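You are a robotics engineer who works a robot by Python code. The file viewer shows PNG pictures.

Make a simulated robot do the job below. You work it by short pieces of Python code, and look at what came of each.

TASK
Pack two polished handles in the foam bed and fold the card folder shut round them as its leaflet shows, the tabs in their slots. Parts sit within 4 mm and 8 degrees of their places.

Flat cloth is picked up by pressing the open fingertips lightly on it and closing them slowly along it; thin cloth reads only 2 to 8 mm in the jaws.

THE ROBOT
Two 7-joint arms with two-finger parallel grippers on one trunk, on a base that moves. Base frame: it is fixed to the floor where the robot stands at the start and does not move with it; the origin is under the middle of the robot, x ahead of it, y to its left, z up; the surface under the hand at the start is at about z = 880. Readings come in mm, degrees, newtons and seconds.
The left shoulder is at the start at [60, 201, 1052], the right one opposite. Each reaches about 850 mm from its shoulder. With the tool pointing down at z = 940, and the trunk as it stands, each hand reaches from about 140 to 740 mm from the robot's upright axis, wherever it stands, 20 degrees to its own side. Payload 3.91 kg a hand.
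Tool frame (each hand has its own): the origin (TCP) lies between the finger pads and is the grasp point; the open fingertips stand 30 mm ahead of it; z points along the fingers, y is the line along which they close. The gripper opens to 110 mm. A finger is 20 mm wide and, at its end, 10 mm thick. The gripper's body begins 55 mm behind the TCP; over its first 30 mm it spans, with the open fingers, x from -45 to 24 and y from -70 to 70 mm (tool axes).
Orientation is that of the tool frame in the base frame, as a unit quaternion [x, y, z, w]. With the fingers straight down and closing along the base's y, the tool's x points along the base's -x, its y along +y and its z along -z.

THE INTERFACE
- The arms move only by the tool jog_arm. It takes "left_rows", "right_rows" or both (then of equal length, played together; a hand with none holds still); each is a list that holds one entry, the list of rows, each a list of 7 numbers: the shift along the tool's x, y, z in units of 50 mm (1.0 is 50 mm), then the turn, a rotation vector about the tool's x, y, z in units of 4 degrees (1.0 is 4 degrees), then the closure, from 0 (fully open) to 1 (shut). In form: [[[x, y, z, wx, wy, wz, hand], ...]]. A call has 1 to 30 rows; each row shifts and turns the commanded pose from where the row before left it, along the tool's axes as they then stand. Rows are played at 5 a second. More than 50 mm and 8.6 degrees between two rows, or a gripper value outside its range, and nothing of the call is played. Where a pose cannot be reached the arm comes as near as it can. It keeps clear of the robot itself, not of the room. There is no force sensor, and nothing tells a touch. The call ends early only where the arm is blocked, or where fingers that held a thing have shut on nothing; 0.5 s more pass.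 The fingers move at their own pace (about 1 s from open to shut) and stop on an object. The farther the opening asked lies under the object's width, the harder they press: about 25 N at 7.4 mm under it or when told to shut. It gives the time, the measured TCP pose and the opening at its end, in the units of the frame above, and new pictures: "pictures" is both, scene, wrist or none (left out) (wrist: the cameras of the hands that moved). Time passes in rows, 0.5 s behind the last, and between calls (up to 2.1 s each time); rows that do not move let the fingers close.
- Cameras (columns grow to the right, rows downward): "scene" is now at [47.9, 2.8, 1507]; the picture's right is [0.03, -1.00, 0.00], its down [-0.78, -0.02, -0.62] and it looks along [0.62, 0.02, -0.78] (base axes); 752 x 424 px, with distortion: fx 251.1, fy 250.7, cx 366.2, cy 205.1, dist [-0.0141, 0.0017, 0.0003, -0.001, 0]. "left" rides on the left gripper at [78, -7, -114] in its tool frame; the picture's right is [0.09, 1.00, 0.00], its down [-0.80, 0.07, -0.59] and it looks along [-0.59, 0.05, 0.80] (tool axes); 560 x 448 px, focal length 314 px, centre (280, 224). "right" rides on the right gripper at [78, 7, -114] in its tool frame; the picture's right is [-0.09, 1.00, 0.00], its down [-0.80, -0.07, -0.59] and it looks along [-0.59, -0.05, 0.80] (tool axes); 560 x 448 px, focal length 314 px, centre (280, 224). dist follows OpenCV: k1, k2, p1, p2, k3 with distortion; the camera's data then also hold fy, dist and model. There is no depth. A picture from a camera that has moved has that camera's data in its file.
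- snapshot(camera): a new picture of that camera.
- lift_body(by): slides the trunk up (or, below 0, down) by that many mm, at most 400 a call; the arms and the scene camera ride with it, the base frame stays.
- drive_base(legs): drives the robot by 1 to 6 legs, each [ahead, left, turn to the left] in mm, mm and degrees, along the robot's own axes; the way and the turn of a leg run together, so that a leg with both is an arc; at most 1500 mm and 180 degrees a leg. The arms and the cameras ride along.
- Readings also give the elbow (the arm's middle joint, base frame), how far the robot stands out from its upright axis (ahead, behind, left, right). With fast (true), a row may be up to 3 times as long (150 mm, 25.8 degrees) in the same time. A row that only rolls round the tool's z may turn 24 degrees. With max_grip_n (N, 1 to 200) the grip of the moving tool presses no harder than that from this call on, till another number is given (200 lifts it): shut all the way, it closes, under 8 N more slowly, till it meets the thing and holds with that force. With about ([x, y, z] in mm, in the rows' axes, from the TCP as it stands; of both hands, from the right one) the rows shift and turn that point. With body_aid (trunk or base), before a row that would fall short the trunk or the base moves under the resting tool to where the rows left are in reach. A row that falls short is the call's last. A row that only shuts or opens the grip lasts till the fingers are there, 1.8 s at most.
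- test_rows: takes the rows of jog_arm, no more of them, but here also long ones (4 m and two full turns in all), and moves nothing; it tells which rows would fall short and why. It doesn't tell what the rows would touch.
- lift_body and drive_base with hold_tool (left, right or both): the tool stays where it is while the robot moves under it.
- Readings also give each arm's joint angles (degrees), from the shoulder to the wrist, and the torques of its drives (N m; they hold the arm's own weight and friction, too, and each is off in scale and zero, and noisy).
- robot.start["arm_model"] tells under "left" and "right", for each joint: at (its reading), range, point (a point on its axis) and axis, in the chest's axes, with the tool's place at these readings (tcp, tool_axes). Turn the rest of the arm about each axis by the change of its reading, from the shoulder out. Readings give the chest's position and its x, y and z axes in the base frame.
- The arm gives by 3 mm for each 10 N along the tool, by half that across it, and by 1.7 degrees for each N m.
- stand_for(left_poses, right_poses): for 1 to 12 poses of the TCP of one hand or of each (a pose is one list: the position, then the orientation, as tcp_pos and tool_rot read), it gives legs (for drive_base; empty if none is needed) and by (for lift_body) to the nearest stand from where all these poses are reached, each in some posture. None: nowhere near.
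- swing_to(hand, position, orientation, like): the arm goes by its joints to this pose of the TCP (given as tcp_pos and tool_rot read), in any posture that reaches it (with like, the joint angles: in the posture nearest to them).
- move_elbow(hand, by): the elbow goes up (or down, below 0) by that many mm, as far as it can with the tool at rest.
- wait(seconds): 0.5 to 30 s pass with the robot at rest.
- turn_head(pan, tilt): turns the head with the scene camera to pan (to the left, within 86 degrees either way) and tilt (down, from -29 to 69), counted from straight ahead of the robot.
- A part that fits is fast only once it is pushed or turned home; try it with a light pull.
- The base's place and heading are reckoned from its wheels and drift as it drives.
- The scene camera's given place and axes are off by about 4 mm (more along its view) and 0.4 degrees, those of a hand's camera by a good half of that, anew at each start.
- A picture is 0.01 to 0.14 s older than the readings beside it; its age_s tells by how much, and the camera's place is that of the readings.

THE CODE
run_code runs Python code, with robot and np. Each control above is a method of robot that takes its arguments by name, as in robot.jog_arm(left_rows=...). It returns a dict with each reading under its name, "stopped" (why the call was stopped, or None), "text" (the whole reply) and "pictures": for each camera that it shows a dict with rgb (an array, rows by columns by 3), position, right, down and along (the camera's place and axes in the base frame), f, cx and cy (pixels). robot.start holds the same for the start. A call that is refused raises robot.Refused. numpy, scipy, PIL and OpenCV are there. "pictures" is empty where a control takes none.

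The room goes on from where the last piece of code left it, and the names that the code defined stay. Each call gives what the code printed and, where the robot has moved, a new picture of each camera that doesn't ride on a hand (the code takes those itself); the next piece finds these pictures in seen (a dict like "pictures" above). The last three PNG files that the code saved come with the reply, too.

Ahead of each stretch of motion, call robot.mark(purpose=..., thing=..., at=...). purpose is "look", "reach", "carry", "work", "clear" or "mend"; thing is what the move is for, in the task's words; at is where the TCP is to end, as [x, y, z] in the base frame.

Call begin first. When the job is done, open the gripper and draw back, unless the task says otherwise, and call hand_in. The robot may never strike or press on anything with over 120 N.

Request:
begin()

```text
The code runs in /workdir/runs/start0.
time: 0.0
left_tcp_pos: [368.9, 250.2, 1177.9]
left_tool_rot: [0.001, 1.0, -0.001, 0.0]
left_width: 110.1
left_joint angles: [-11.5, 0.5, 0.9, 91.2, -19.6, 92.6, 12.3]
left_joint torques: [-2.45, -5.62, 2.12, -5.78, -0.07, 0.0, 0.0]
left_elbow: [62.0, 319.3, 1368.8]
right_tcp_pos: [306.4, -45.4, 1135.6]
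right_tool_rot: [0.0, 1.0, 0.0, -0.001]
right_width: 110.1
right_joint angles: [-32.3, 9.9, 14.7, 101.8, -16.1, 83.9, 51.0]
right_joint torques: [-2.26, -6.01, 1.45, -5.87, -0.01, -0.02, 0.08]
right_elbow: [107.7, -286.5, 1370.9]
trunk travel left (down, up): [-496.0, 94.0]
robot x, y, heading: [1.9, 1.0, -0.3]
stands out: [414.0, 287.0, 385.0, 359.0]
chest position: [1.4, -0.9, 1051.5]
chest axes: [[1.0, 0.0, -0.0011], [0.0, 1.0, -0.0004], [0.0011, 0.0004, 1.0]]
head pan, tilt: [1.7, 51.5]
at 0 s; pictures: scene
```

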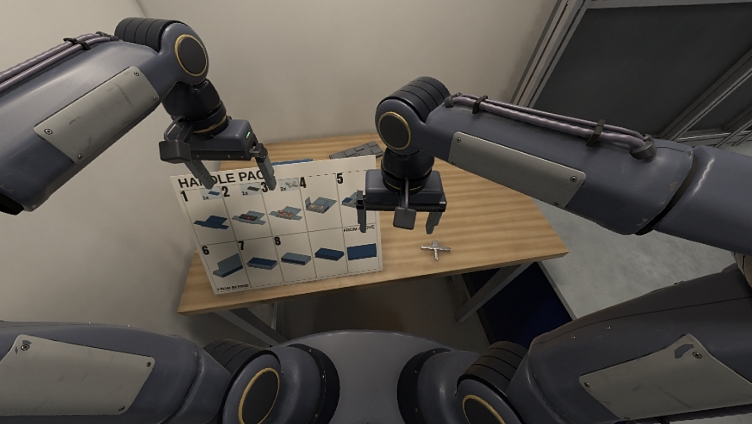

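```python
from PIL import Image
import cv2
def save(p,name,scale=1,crop=None):
    im=Image.fromarray(p['rgb'])
    if crop: im=im.crop(crop)
    if scale!=1: im=im.resize((int(im.width*scale),int(im.height*scale)),Image.LANCZOS)
    im.save(name)
print(robot.start.keys())
print(robot.start['arm_model'])
P={}
for c in ['scene','left','right']:
    r=robot.snapshot(camera=c)
    P[c]=r['pictures'][c]
    print({k:v for k,v in P[c].items() if k!='rgb'})
save(P['scene'],'s.png',4,(150,110,470,320))
save(P['left'],'l.png',2)
save(P['right'],'r.png',2)
```

```text
dict_keys(['stopped', 'text', 'time', 'left_tcp_pos', 'left_tool_rot', 'left_width', 'left_joint angles', 'left_joint torques', 'left_elbow', 'right_tcp_pos', 'right_tool_rot', 'right_width', 'right_joint angles', 'right_joint torques', 'right_elbow', 'trunk travel left (down, up)', 'robot x, y, heading', 'stands out', 'chest position', 'chest axes', 'head pan, tilt', 'pictures', 'arm_model'])
{'left': {'at': [-11.52, 0.49, 0.94, 91.21, -19.58, 92.61, 12.29], 'range': [[-129.0, 129.0], [-84.0, 118.0], [-147.0, 147.0], [2.0, 152.0], [-164.0, 164.0], [-115.0, 115.0], [-172.0, 172.0]], 'point': [[59.0, 145.9, -150.8], [58.9, 201.0, 0.4], [59.6, 235.6, 95.7], [61.3, 316.2, 318.1], [158.8, 295.0, 322.8], [365.9, 249.9, 332.8], [366.0, 249.9, 262.8]], 'axis': [[-0.001, 0.3425, 0.9395], [0.2, 0.9206, -0.3354], [-0.0073, -0.3409, -0.9401], [0.216, 0.9174, -0.3344], [-0.976, 0.2126, -0.0471], [0.2129, 0.9771, 0.0005], [-0.0016, -0.0001, 1.0]], 'slides': [False, False, False, False, False, False, False], 'tcp': [366.2, 249.9, 127.8], 'tool_axes': [[-1.0, 0.0001, -0.0016], [0.0001, 1.0, 0.0001], [0.0016, 0.0001, -1.0]]}, 'right': {'at': [-32.3, 9.9, 14.7, 101.84, -16.09, 83.9, 51.0], 'range': [[-129.0, 129.0], [-84.0, 118.0],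 [-147.0, 147.0], [2.0, 152.0], [-164.0, 164.0], [-115.0, 115.0], [-172.0, 172.0]], 'point': [[59.0, -146.6, -151.0], [58.9, -201.8, 0.2], [73.5, -227.3, 97.2], [107.6, -286.9, 323.7], [170.1, -209.8, 313.1], [302.9, -45.8, 290.8], [303.0, -45.8, 220.8]], 'axis': [[0.001, 0.3433, -0.9393], [-0.5346, 0.7939, 0.2896], [0.1443, -0.2519, 0.957], [-0.7285, 0.6275, 0.275], [0.6259, 0.7728, -0.1054], [-0.7772, 0.6293, -0.0006], [0.001, 0.0004, -1.0]], 'slides': [False, False, False, False, False, False, False], 'tcp': [303.1, -45.7, 85.8], 'tool_axes': [[-1.0, 0.0001, -0.001], [0.0001, 1.0, 0.0004], [0.001, 0.0004, -1.0]]}}
{'position': array([  47.9,    2.8, 1507. ]), 'right': array([ 3.000e-02, -9.995e-01,  3.000e-04]), 'down': array([-0.7834, -0.0238, -0.6211]), 'along': array([ 0.6208,  0.0184, -0.7837]), 'f': 251.1, 'cx': 366.2, 'cy': 205.1, 'fy': 250.7, 'dist': array([-0.0141,  0.0017,  0.0003, -0.001 ,  0.    ]), 'model': 'radial', 'age_s': 0.044}
{'position': array([ 291. ,  243.1, 1292.2]), 'right': array([-8.700e-02,  9.962e-01,  3.000e-04]), 'down': array([0.802 , 0.0699, 0.5932]), 'along': array([ 0.5909,  0.0519, -0.8051]), 'f': 314.5, 'cx': 280.0, 'cy': 224.0, 'age_s': 0.029}
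{'position': array([ 228.3,  -37.3, 1250. ]), 'right': array([0.0869, 0.9962, 0.001 ]), 'down': array([ 0.8019, -0.0706,  0.5932]), 'along': array([ 0.591 , -0.0507, -0.805 ]), 'f': 314.5, 'cx': 280.0, 'cy': 224.0, 'age_s': 0.046}
at 0 s; pictures: s.png, l.png, r.png
```

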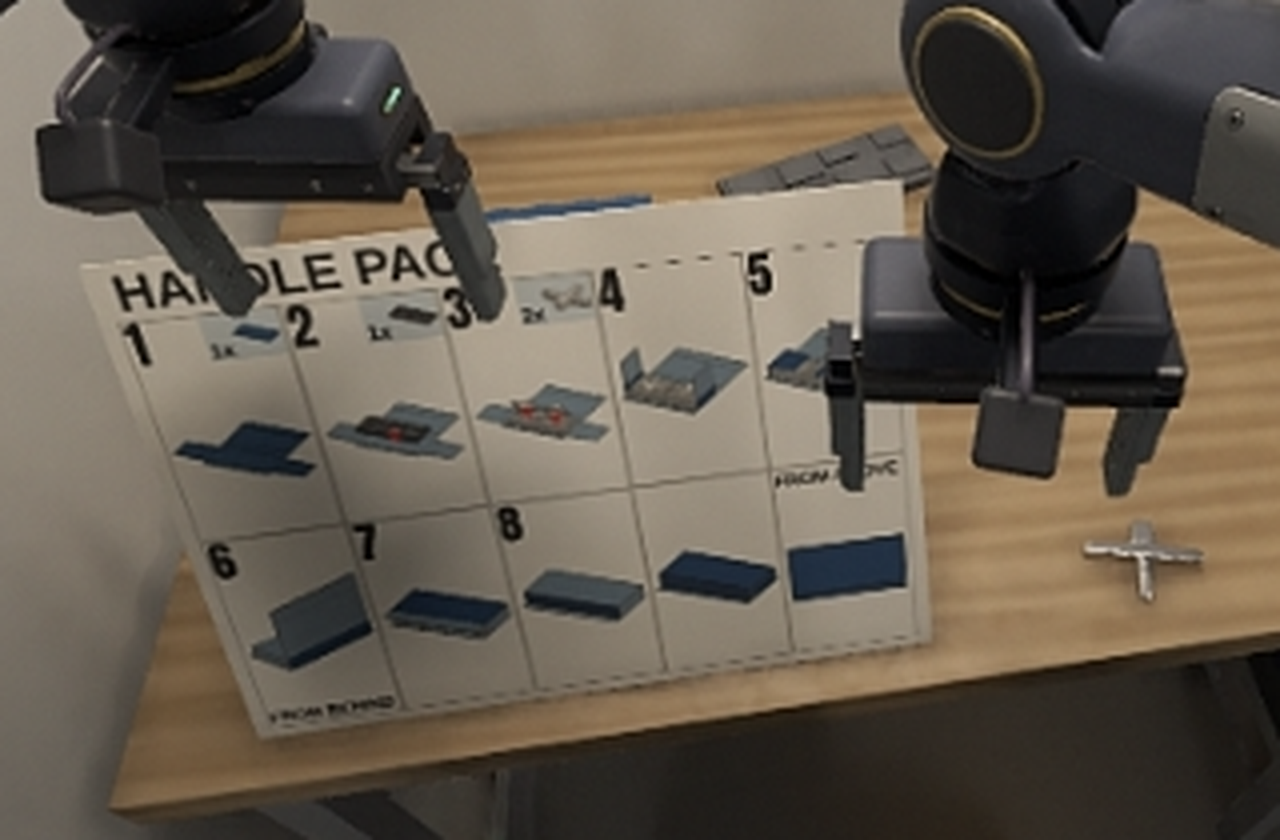

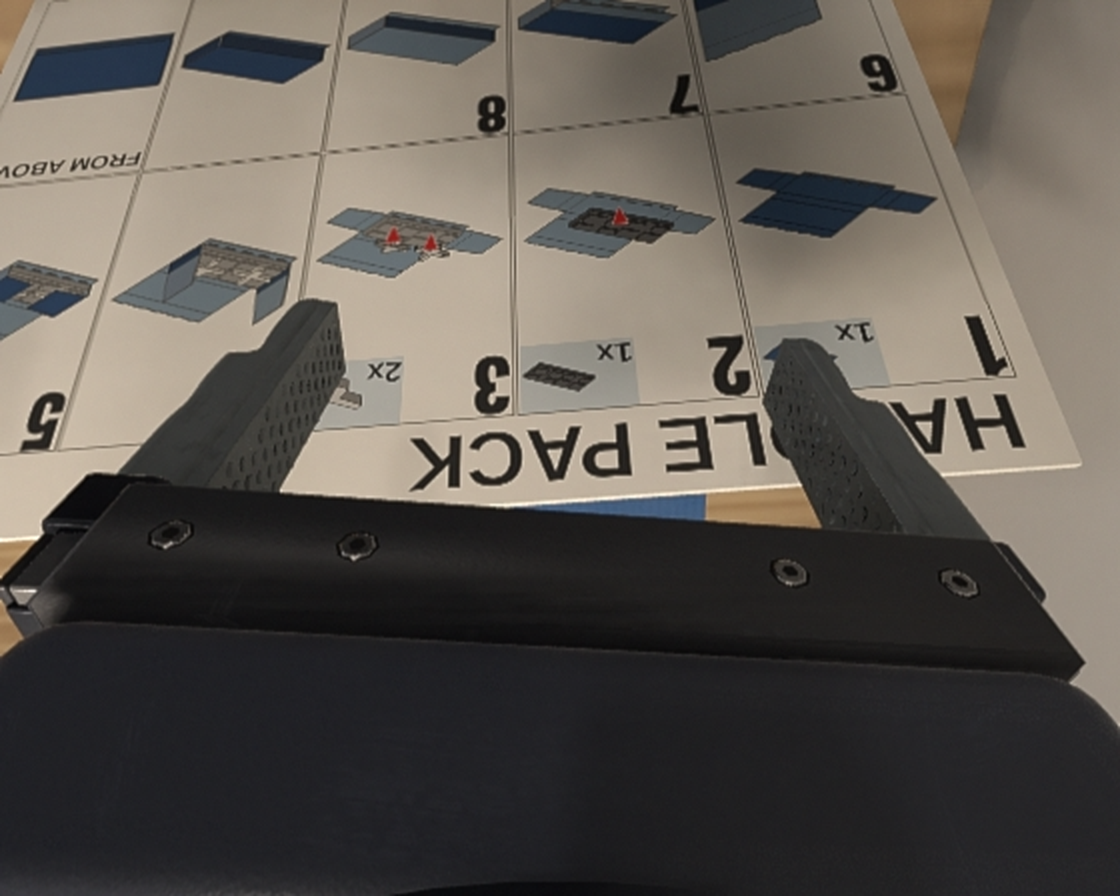

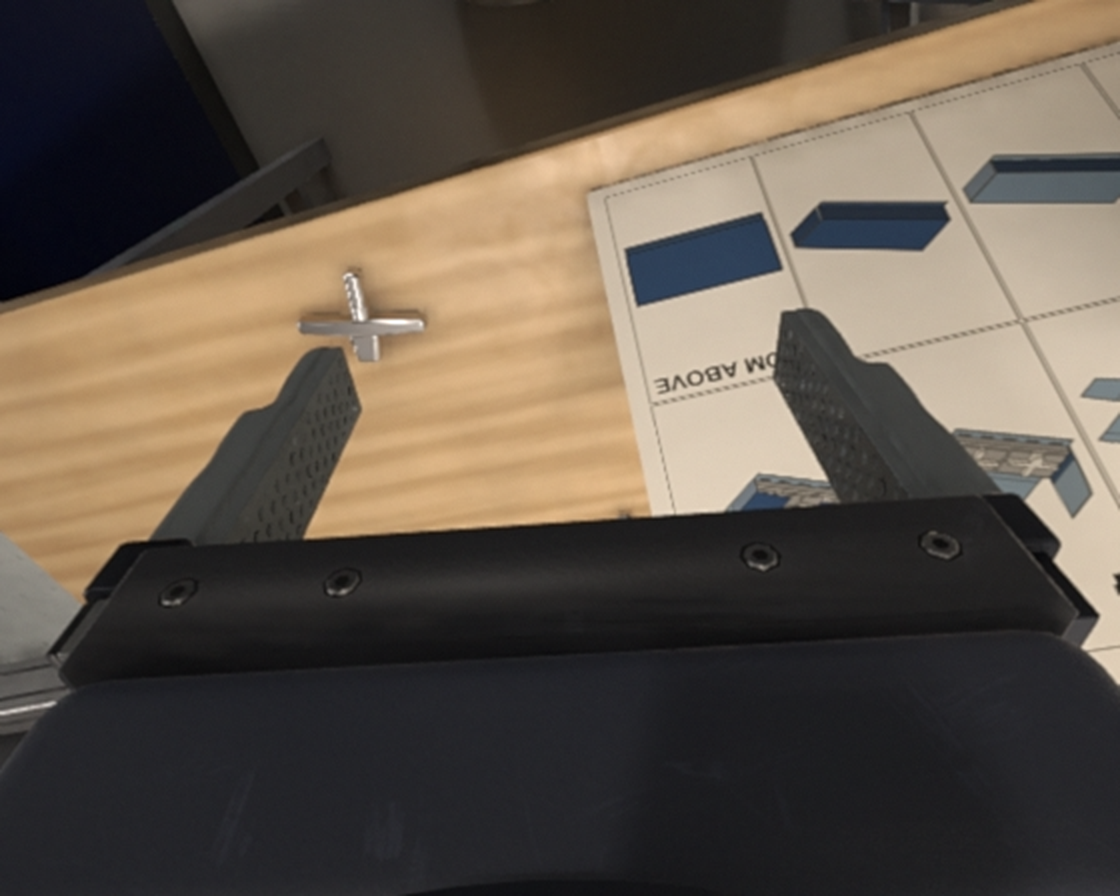

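```python
def ray(p,u,v):
    fx=p['f'];fy=p.get('fy',fx)
    if 'dist' in p:
        K=np.array([[fx,0,p['cx']],[0,fy,p['cy']],[0,0,1]])
        xy=cv2.undistortPoints(np.array([[[u,v]]],float),K,np.array(p['dist'],float))[0,0]
    else: xy=np.array([(u-p['cx'])/fx,(v-p['cy'])/fy])
    d=np.array(p['along'])+xy[0]*np.array(p['right'])+xy[1]*np.array(p['down'])
    return np.array(p['position'],float),d/np.linalg.norm(d)
def onz(p,u,v,z):
    o,d=ray(p,u,v); return o+d*(z-o[2])/d[2]
def proj(p,X):
    X=np.asarray(X,float)-np.array(p['position'])
    z=X@np.array(p['along']);x=X@np.array(p['right'])/z;y=X@np.array(p['down'])/z
    if 'dist' in p:
        k1,k2,p1,p2,k3=p['dist'];r2=x*x+y*y;rr=1+k1*r2+k2*r2**2+k3*r2**3
        x,y=x*rr+2*p1*x*y+p2*(r2+2*x*x),y*rr+p1*(r2+2*y*y)+2*p2*x*y
    return np.stack([p['cx']+p['f']*x,p['cy']+p.get('fy',p['f'])*y],-1)
def tri(*obs):
    A=np.zeros((3,3));b=np.zeros(3);L=[]
    for p,u,v in obs:
        o,d=ray(p,u,v);M=np.eye(3)-np.outer(d,d);A+=M;b+=M@o;L.append((o,M))
    X=np.linalg.solve(A,b)
    return X,[round(float(np.linalg.norm(M@(X-o))),1) for o,M in L]
np.set_printoptions(precision=1,suppress=True)
S=P['scene']
for n,uv in dict(tFL=(178,312),tFR=(568,253),tBL=(222,143),tB=(376,133),lbl=(215,294),lbr=(382,270),h=(436,249),foam=(331,157),foam2=(375,141)).items(): print(n,onz(S,*uv,880))
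print(tri((S,170,176),(P['left'],540,232)))
print(tri((S,382,270),(P['right'],294,95)))
print(tri((S,436.5,260),(P['right'],175,136)))
print(tri((S,450,249),(P['right'],150,163)))
```

```text
tFL [204.  457.8 880. ]
tFR [ 390.9 -551.6  880. ]
tBL [843.5 601.  880. ]
tB [926.6 -11.6 880. ]
lbl [249.7 386.  880. ]
lbr [326.5 -30.9 880. ]
h [ 393.3 -182.8  880. ]
foam [771.6 156.7 880. ]
foam2 [873.3  -7.9 880. ]
(array([ 381.3,  391.6, 1161.4]), [2.2, 2.2])
(array([316.5, -29.8, 902.4]), [0.1, 0.1])
(array([ 357.7, -177.3,  881.1]), [2.0, 2.0])
(array([ 390.6, -219.2,  882. ]), [3.0, 3.0])
at 0 s; pictures: none, as the robot has not moved
```

```python
im=Image.fromarray(P['left']['rgb']).rotate(180)
im.crop((70,200,560,448)).resize((1960,992),Image.LANCZOS).save('l.png')
im=Image.fromarray(P['right']['rgb']).rotate(180)
im.crop((0,170,300,448)).resize((1500,1390),Image.LANCZOS).save('r.png')
save(P['scene'],'s.png',2)
```

```text
at 0 s; pictures: l.png, r.png, s.png
```

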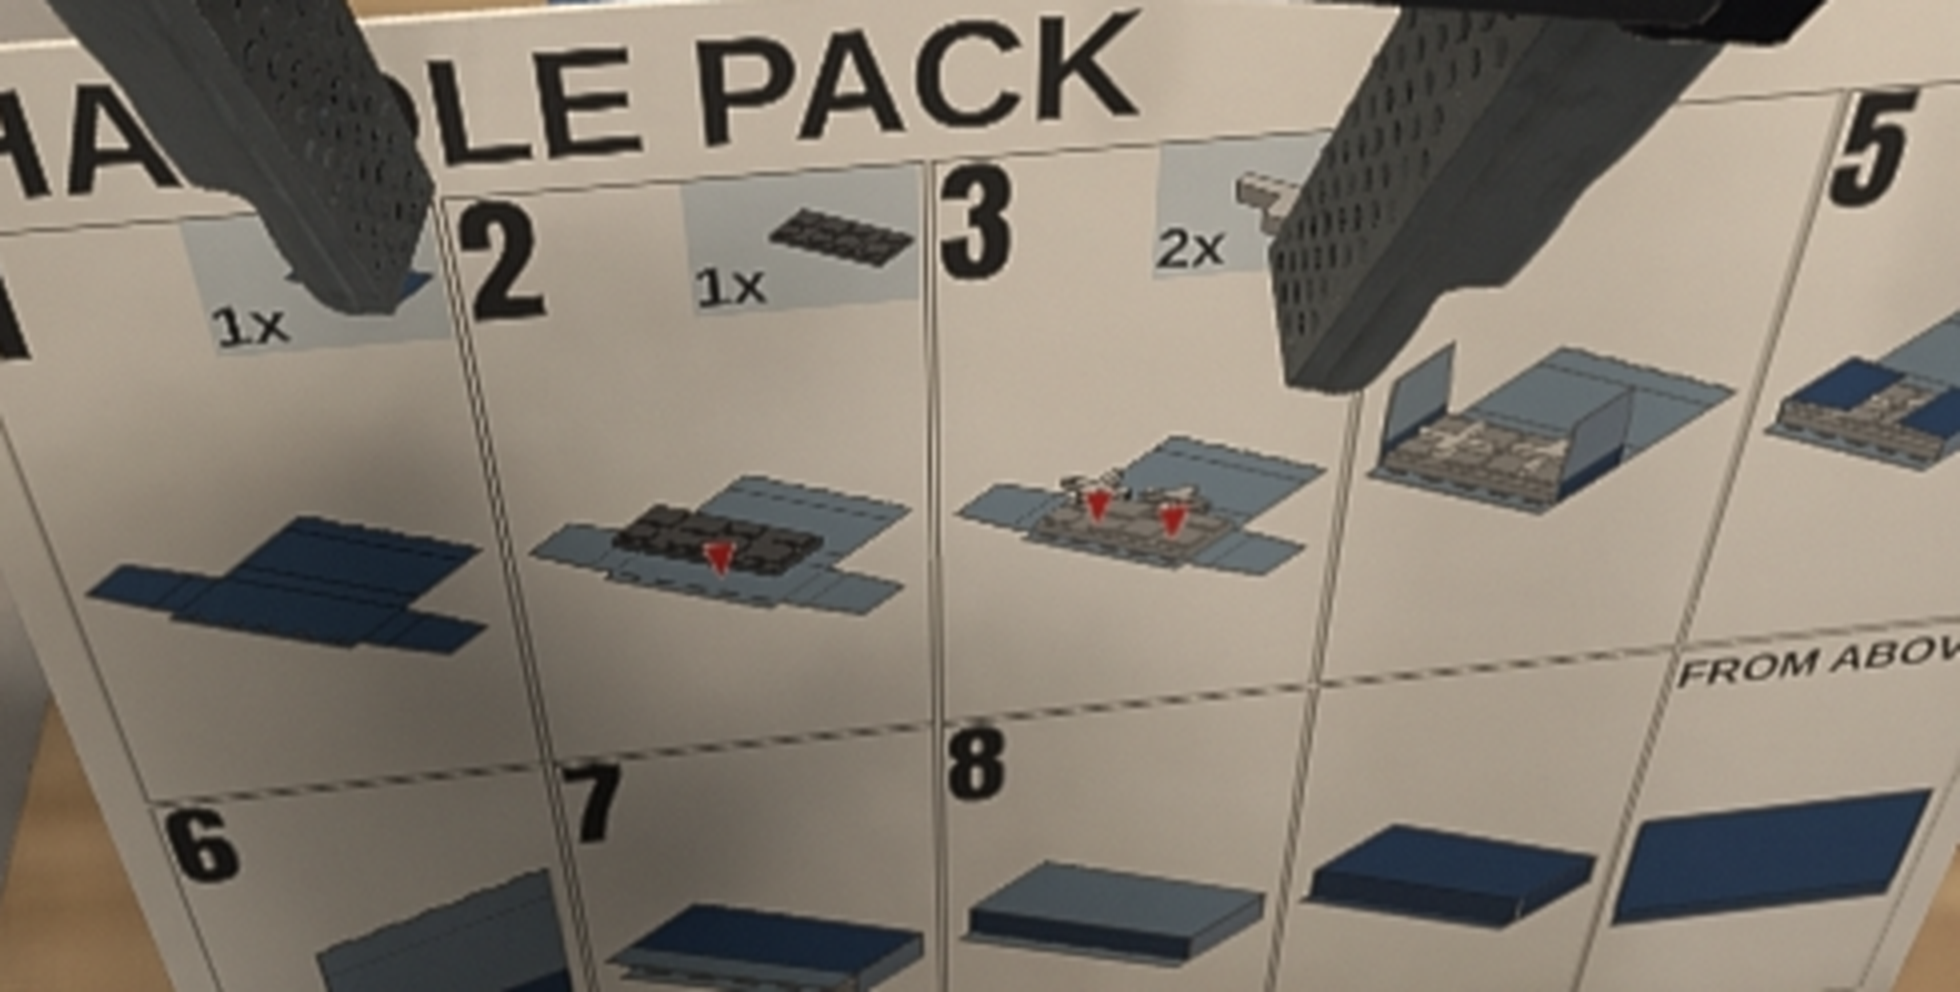

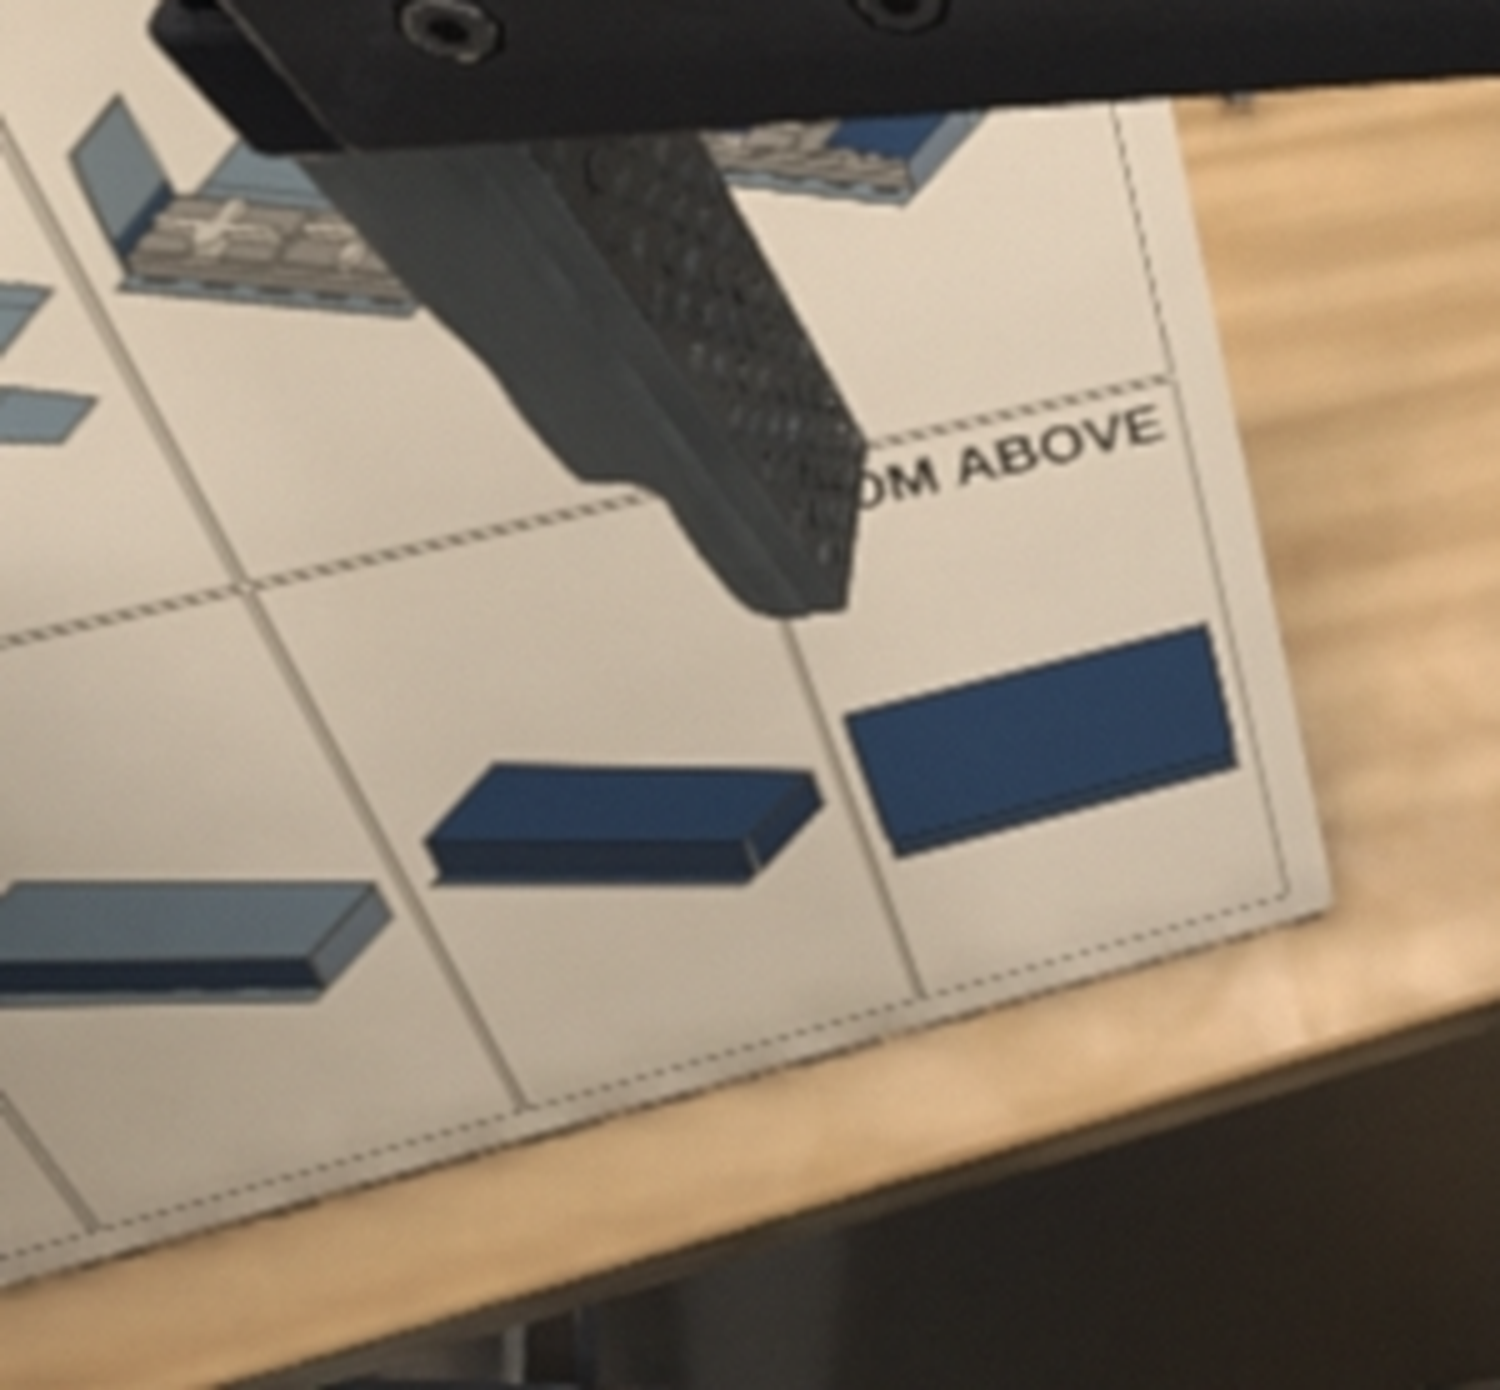

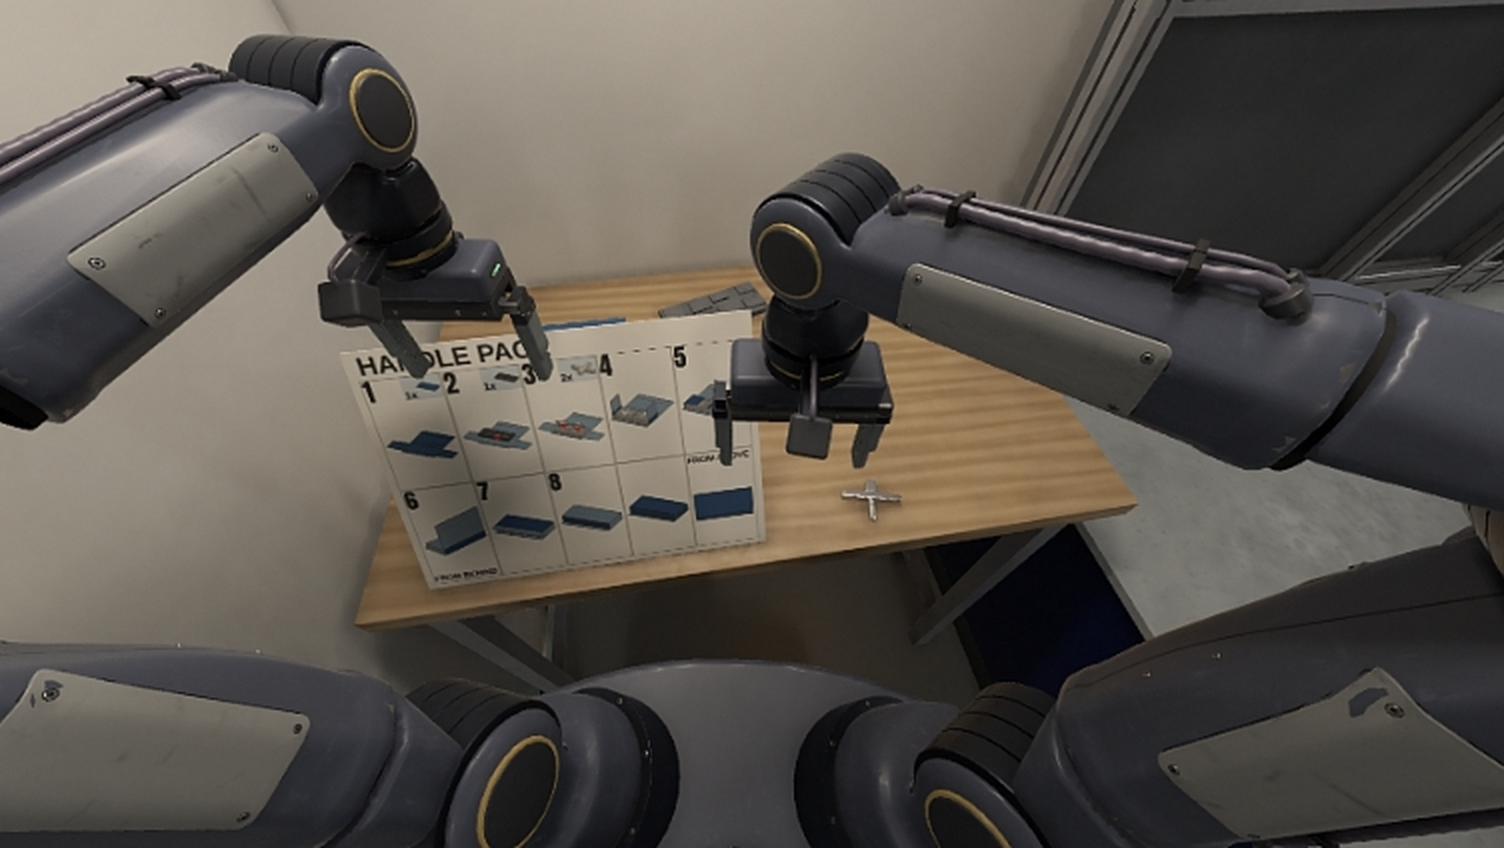

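```python
th=np.radians(10.5);U=np.array([np.cos(th),np.sin(th),0]);V=np.array([-np.sin(th),np.cos(th),0])
def uv(X): return np.array([X@U,X@V,X[2]])
for n,a in dict(legR=(458,320,0),legRB=(451,277,0),legLB=(275,305,0),mat=(575,320,0),mat2=(540,262,0),fence=(650,140,0),fence2=(752,143,0),b1=(272,163,880),b2=(312,159,880),tR=(530,195,880)).items():
    X=onz(S,*a);print(n,X,uv(X))
X=onz(P['right'],313,258,885);print(X,uv(X))
X=onz(P['left'],352,254,880);print(X,uv(X))
print(robot.start['text'])
```

```text
legR [ 429.7 -504.7    0. ] [ 330.6 -574.5    0. ]
legRB [ 683.1 -509.8    0. ] [ 578.8 -625.7    0. ]
legLB [481.4 547.1   0. ] [573.  450.2   0. ]
mat [  445.2 -1172.3     0. ] [  224.1 -1233.8     0. ]
mat2 [  801.1 -1112.9     0. ] [  584.9 -1240.3     0. ]
fence [ 2150.1 -2745.      0. ] [ 1613.9 -3090.9     0. ]
fence2 [ 2144.4 -3759.1     0. ] [ 1423.5 -4086.9     0. ]
b1 [732.2 370.  880. ] [787.3 230.4 880. ]
b2 [758.3 226.3 880. ] [786.9  84.3 880. ]
tR [ 603.9 -524.6  880. ] [ 498.2 -625.9  880. ]
[566.7 -14.5 885. ] [ 554.6 -117.6  885. ]
[647.6 401.  880. ] [709.8 276.2 880. ]
time: 0.0
left_tcp_pos: [368.9, 250.2, 1177.9]
left_tool_rot: [0.001, 1.0, -0.001, 0.0]
left_width: 110.1
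left_joint angles: [-11.5, 0.5, 0.9, 91.2, -19.6, 92.6, 12.3]
left_joint torques: [-2.45, -5.62, 2.12, -5.78, -0.07, 0.0, 0.0]
left_elbow: [62.0, 319.3, 1368.8]
right_tcp_pos: [306.4, -45.4, 1135.6]
right_tool_rot: [0.0, 1.0, 0.0, -0.001]
right_width: 110.1
right_joint angles: [-32.3, 9.9, 14.7, 101.8, -16.1, 83.9, 51.0]
right_joint torques: [-2.26, -6.01, 1.45, -5.87, -0.01, -0.02, 0.08]
right_elbow: [107.7, -286.5, 1370.9]
trunk travel left (down, up): [-496.0, 94.0]
robot x, y, heading: [1.9, 1.0, -0.3]
stands out: [414.0, 287.0, 385.0, 359.0]
chest position: [1.4, -0.9, 1051.5]
chest axes: [[1.0, 0.0, -0.0011], [0.0, 1.0, -0.0004], [0.0011, 0.0004, 1.0]]
head pan, tilt: [1.7, 51.5]
at 0 s; pictures: none, as the robot has not moved
```

```python
robot.mark(purpose="reach",thing="card folder",at=[380,20,1268])
r=robot.lift_body(by=90)
print(r['text'])
S1=robot.snapshot(camera='scene')['pictures']['scene']
r=robot.drive_base(legs=[[45,-280,10.8]])
print(r['text'])
S2=r['pictures']['scene']
save(S1,'s1.png',2);save(S2,'s2.png',2)
```

```text
time: 1.7
left_tcp_pos: [368.0, 250.7, 1266.6]
left_tool_rot: [0.001, 1.0, -0.001, -0.001]
left_width: 110.1
left_joint angles: [-13.2, 0.5, -0.8, 91.3, -19.5, 92.6, 12.2]
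left_joint torques: [-2.79, -5.44, 2.4, -5.94, -0.04, 0.08, 0.0]
left_elbow: [61.5, 317.9, 1454.8]
right_tcp_pos: [304.6, -44.0, 1224.9]
right_tool_rot: [0.0, 1.0, -0.001, -0.001]
right_width: 110.1
right_joint angles: [-32.3, 9.9, 14.6, 102.0, -16.1, 83.8, 51.0]
right_joint torques: [-2.47, -6.5, 1.44, -6.05, 0.08, 0.07, 0.06]
right_elbow: [110.5, -284.0, 1464.2]
trunk travel left (down, up): [-586.0, 4.0]
robot x, y, heading: [1.9, 1.0, -0.3]
stands out: [414.0, 287.0, 385.0, 359.0]
chest position: [1.3, 0.2, 1140.5]
chest axes: [[1.0, 0.0, -0.0011], [0.0, 1.0, -0.0004], [0.0011, 0.0004, 1.0]]
head pan, tilt: [1.7, 51.5]
time: 4.0
left_tcp_pos: [385.3, 40.2, 1267.8]
left_tool_rot: [-0.094, 0.996, 0.0, -0.001]
left_width: 110.1
left_joint angles: [-13.2, 0.6, -0.8, 91.1, -19.5, 92.7, 12.3]
left_joint torques: [-2.34, -5.04, 2.06, -5.88, -0.09, 0.02, -0.01]
left_elbow: [72.2, 46.3, 1459.5]
right_tcp_pos: [378.8, -262.7, 1226.7]
right_tool_rot: [-0.093, 0.996, 0.0, -0.001]
right_width: 110.1
right_joint angles: [-32.4, 10.0, 14.6, 101.7, -16.1, 84.0, 51.0]
right_joint torques: [-2.13, -5.85, 1.35, -5.91, 0.01, -0.04, 0.07]
right_elbow: [229.5, -534.3, 1466.3]
trunk travel left (down, up): [-586.0, 4.0]
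robot x, y, heading: [68.3, -278.4, 10.6]
stands out: [414.0, 287.0, 385.0, 359.0]
chest position: [71.6, -276.2, 1141.5]
chest axes: [[0.9826, 0.1857, -0.0012], [-0.1857, 0.9826, -0.0001], [0.0011, 0.0003, 1.0]]
head pan, tilt: [1.7, 51.5]
at 4 s; pictures: scene, s1.png, s2.png
```

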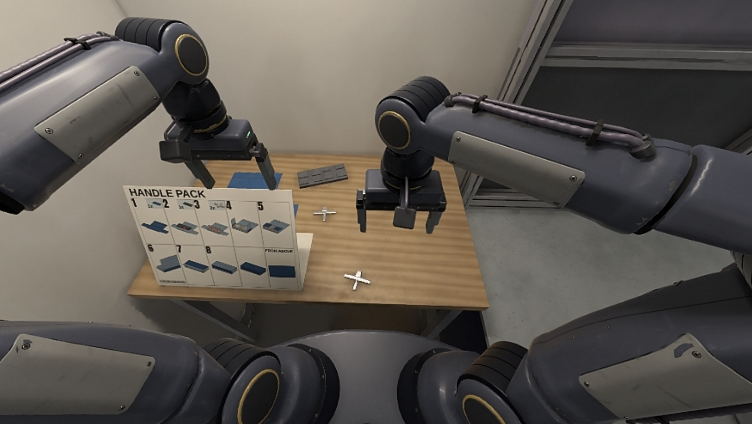

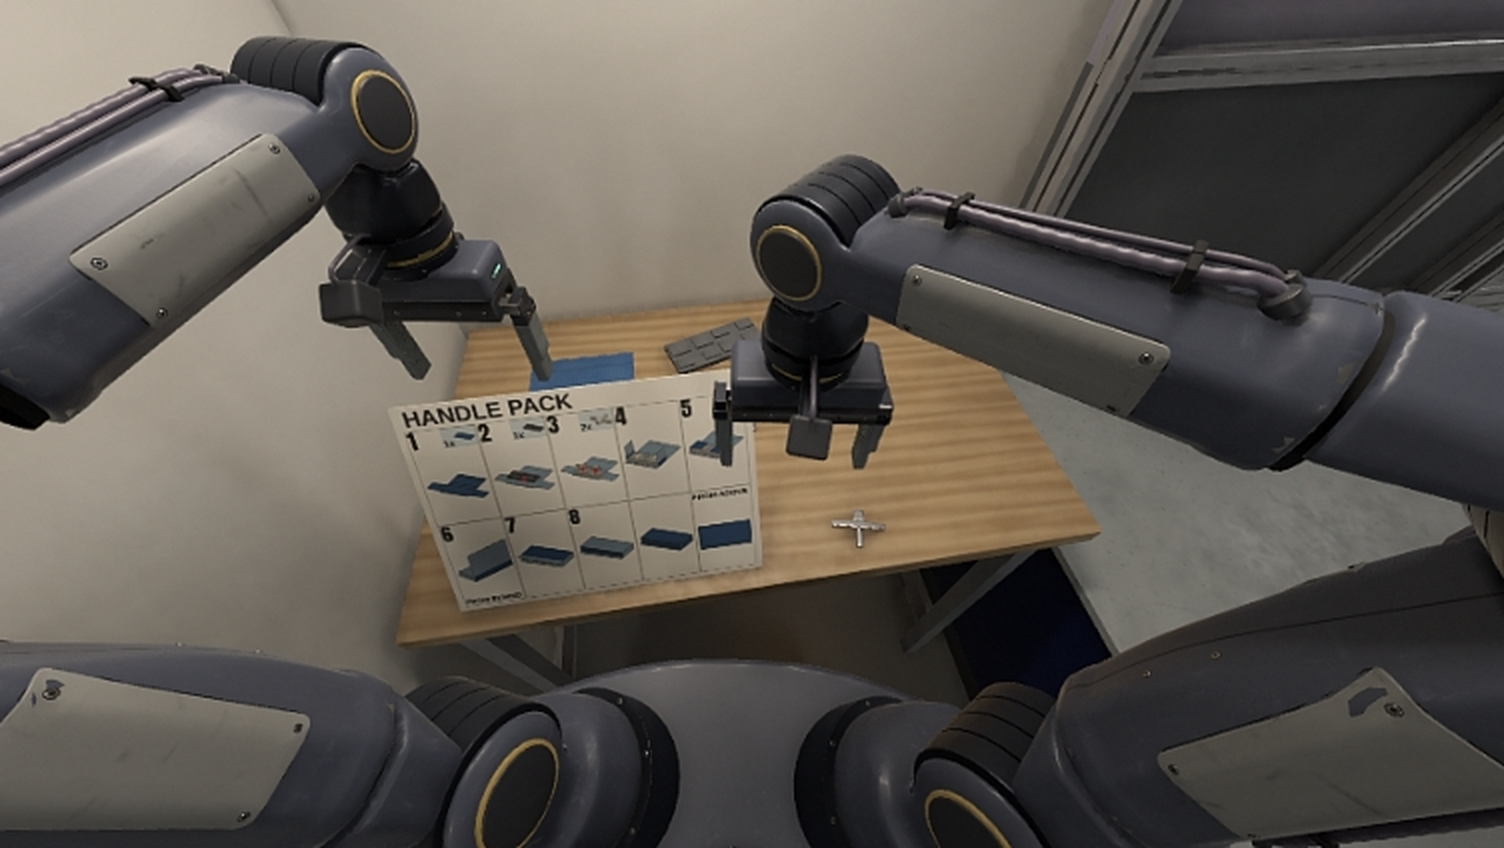

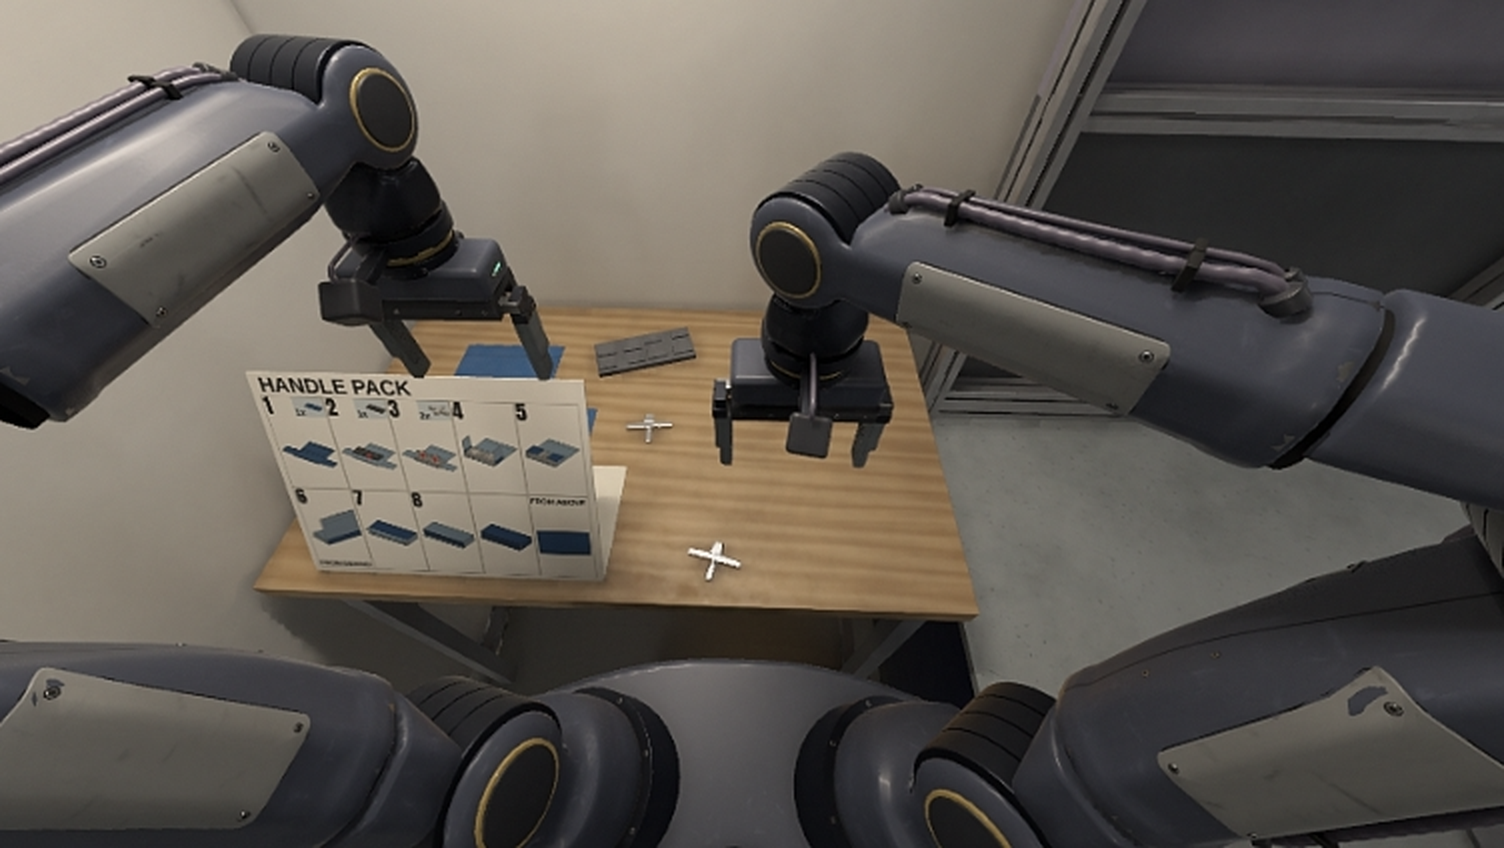

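```python
def snap(c): return robot.snapshot(camera=c)['pictures'][c]
L2=snap('left');R2=snap('right')
def W(u,v,z): return U*u+V*v+np.array([0,0,z])
def top(p,z,u0,u1,v0,v1,s=2,name=None,grid=50):
    us=np.arange(u1,u0,-1/s);vs=np.arange(v1,v0,-1/s)
    X=us[:,None,None]*U+vs[None,:,None]*V+np.array([0,0,z])
    q=proj(p,X).astype(np.float32)
    im=cv2.remap(p['rgb'],q[...,0],q[...,1],cv2.INTER_CUBIC)
    if grid:
        ov=im.copy()
        for u in range(int(np.ceil(u0/grid)*grid),int(u1),grid):
            y=int(round((u1-u)*s));cv2.line(ov,(0,y),(im.shape[1],y),(0,255,0),1)
        for v in range(int(np.ceil(v0/grid)*grid),int(v1),grid):
            x=int(round((v1-v)*s));cv2.line(ov,(x,0),(x,im.shape[0]),(0,255,0),1)
        im=cv2.addWeighted(im,.8,ov,.2,0)
        for u in range(int(np.ceil(u0/grid)*grid),int(u1),grid):
            cv2.putText(im,str(u),(2,int((u1-u)*s)-2),0,.45,(255,0,0),1)
        for v in range(int(np.ceil(v0/grid)*grid),int(v1),grid):
            cv2.putText(im,str(v),(int((v1-v)*s)+2,12),0,.45,(255,0,0),1)
    if name: Image.fromarray(im).save(name)
    return im
top(S2,880,250,960,-680,450,1.4,'t.png')
def save180(p,name,s=2): Image.fromarray(p['rgb']).rotate(180).resize((int(560*s),int(448*s)),Image.LANCZOS).save(name)
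save180(L2,'l.png',2.5);save180(R2,'r.png')
```

```text
at 4 s; pictures: t.png, l.png, r.png
```

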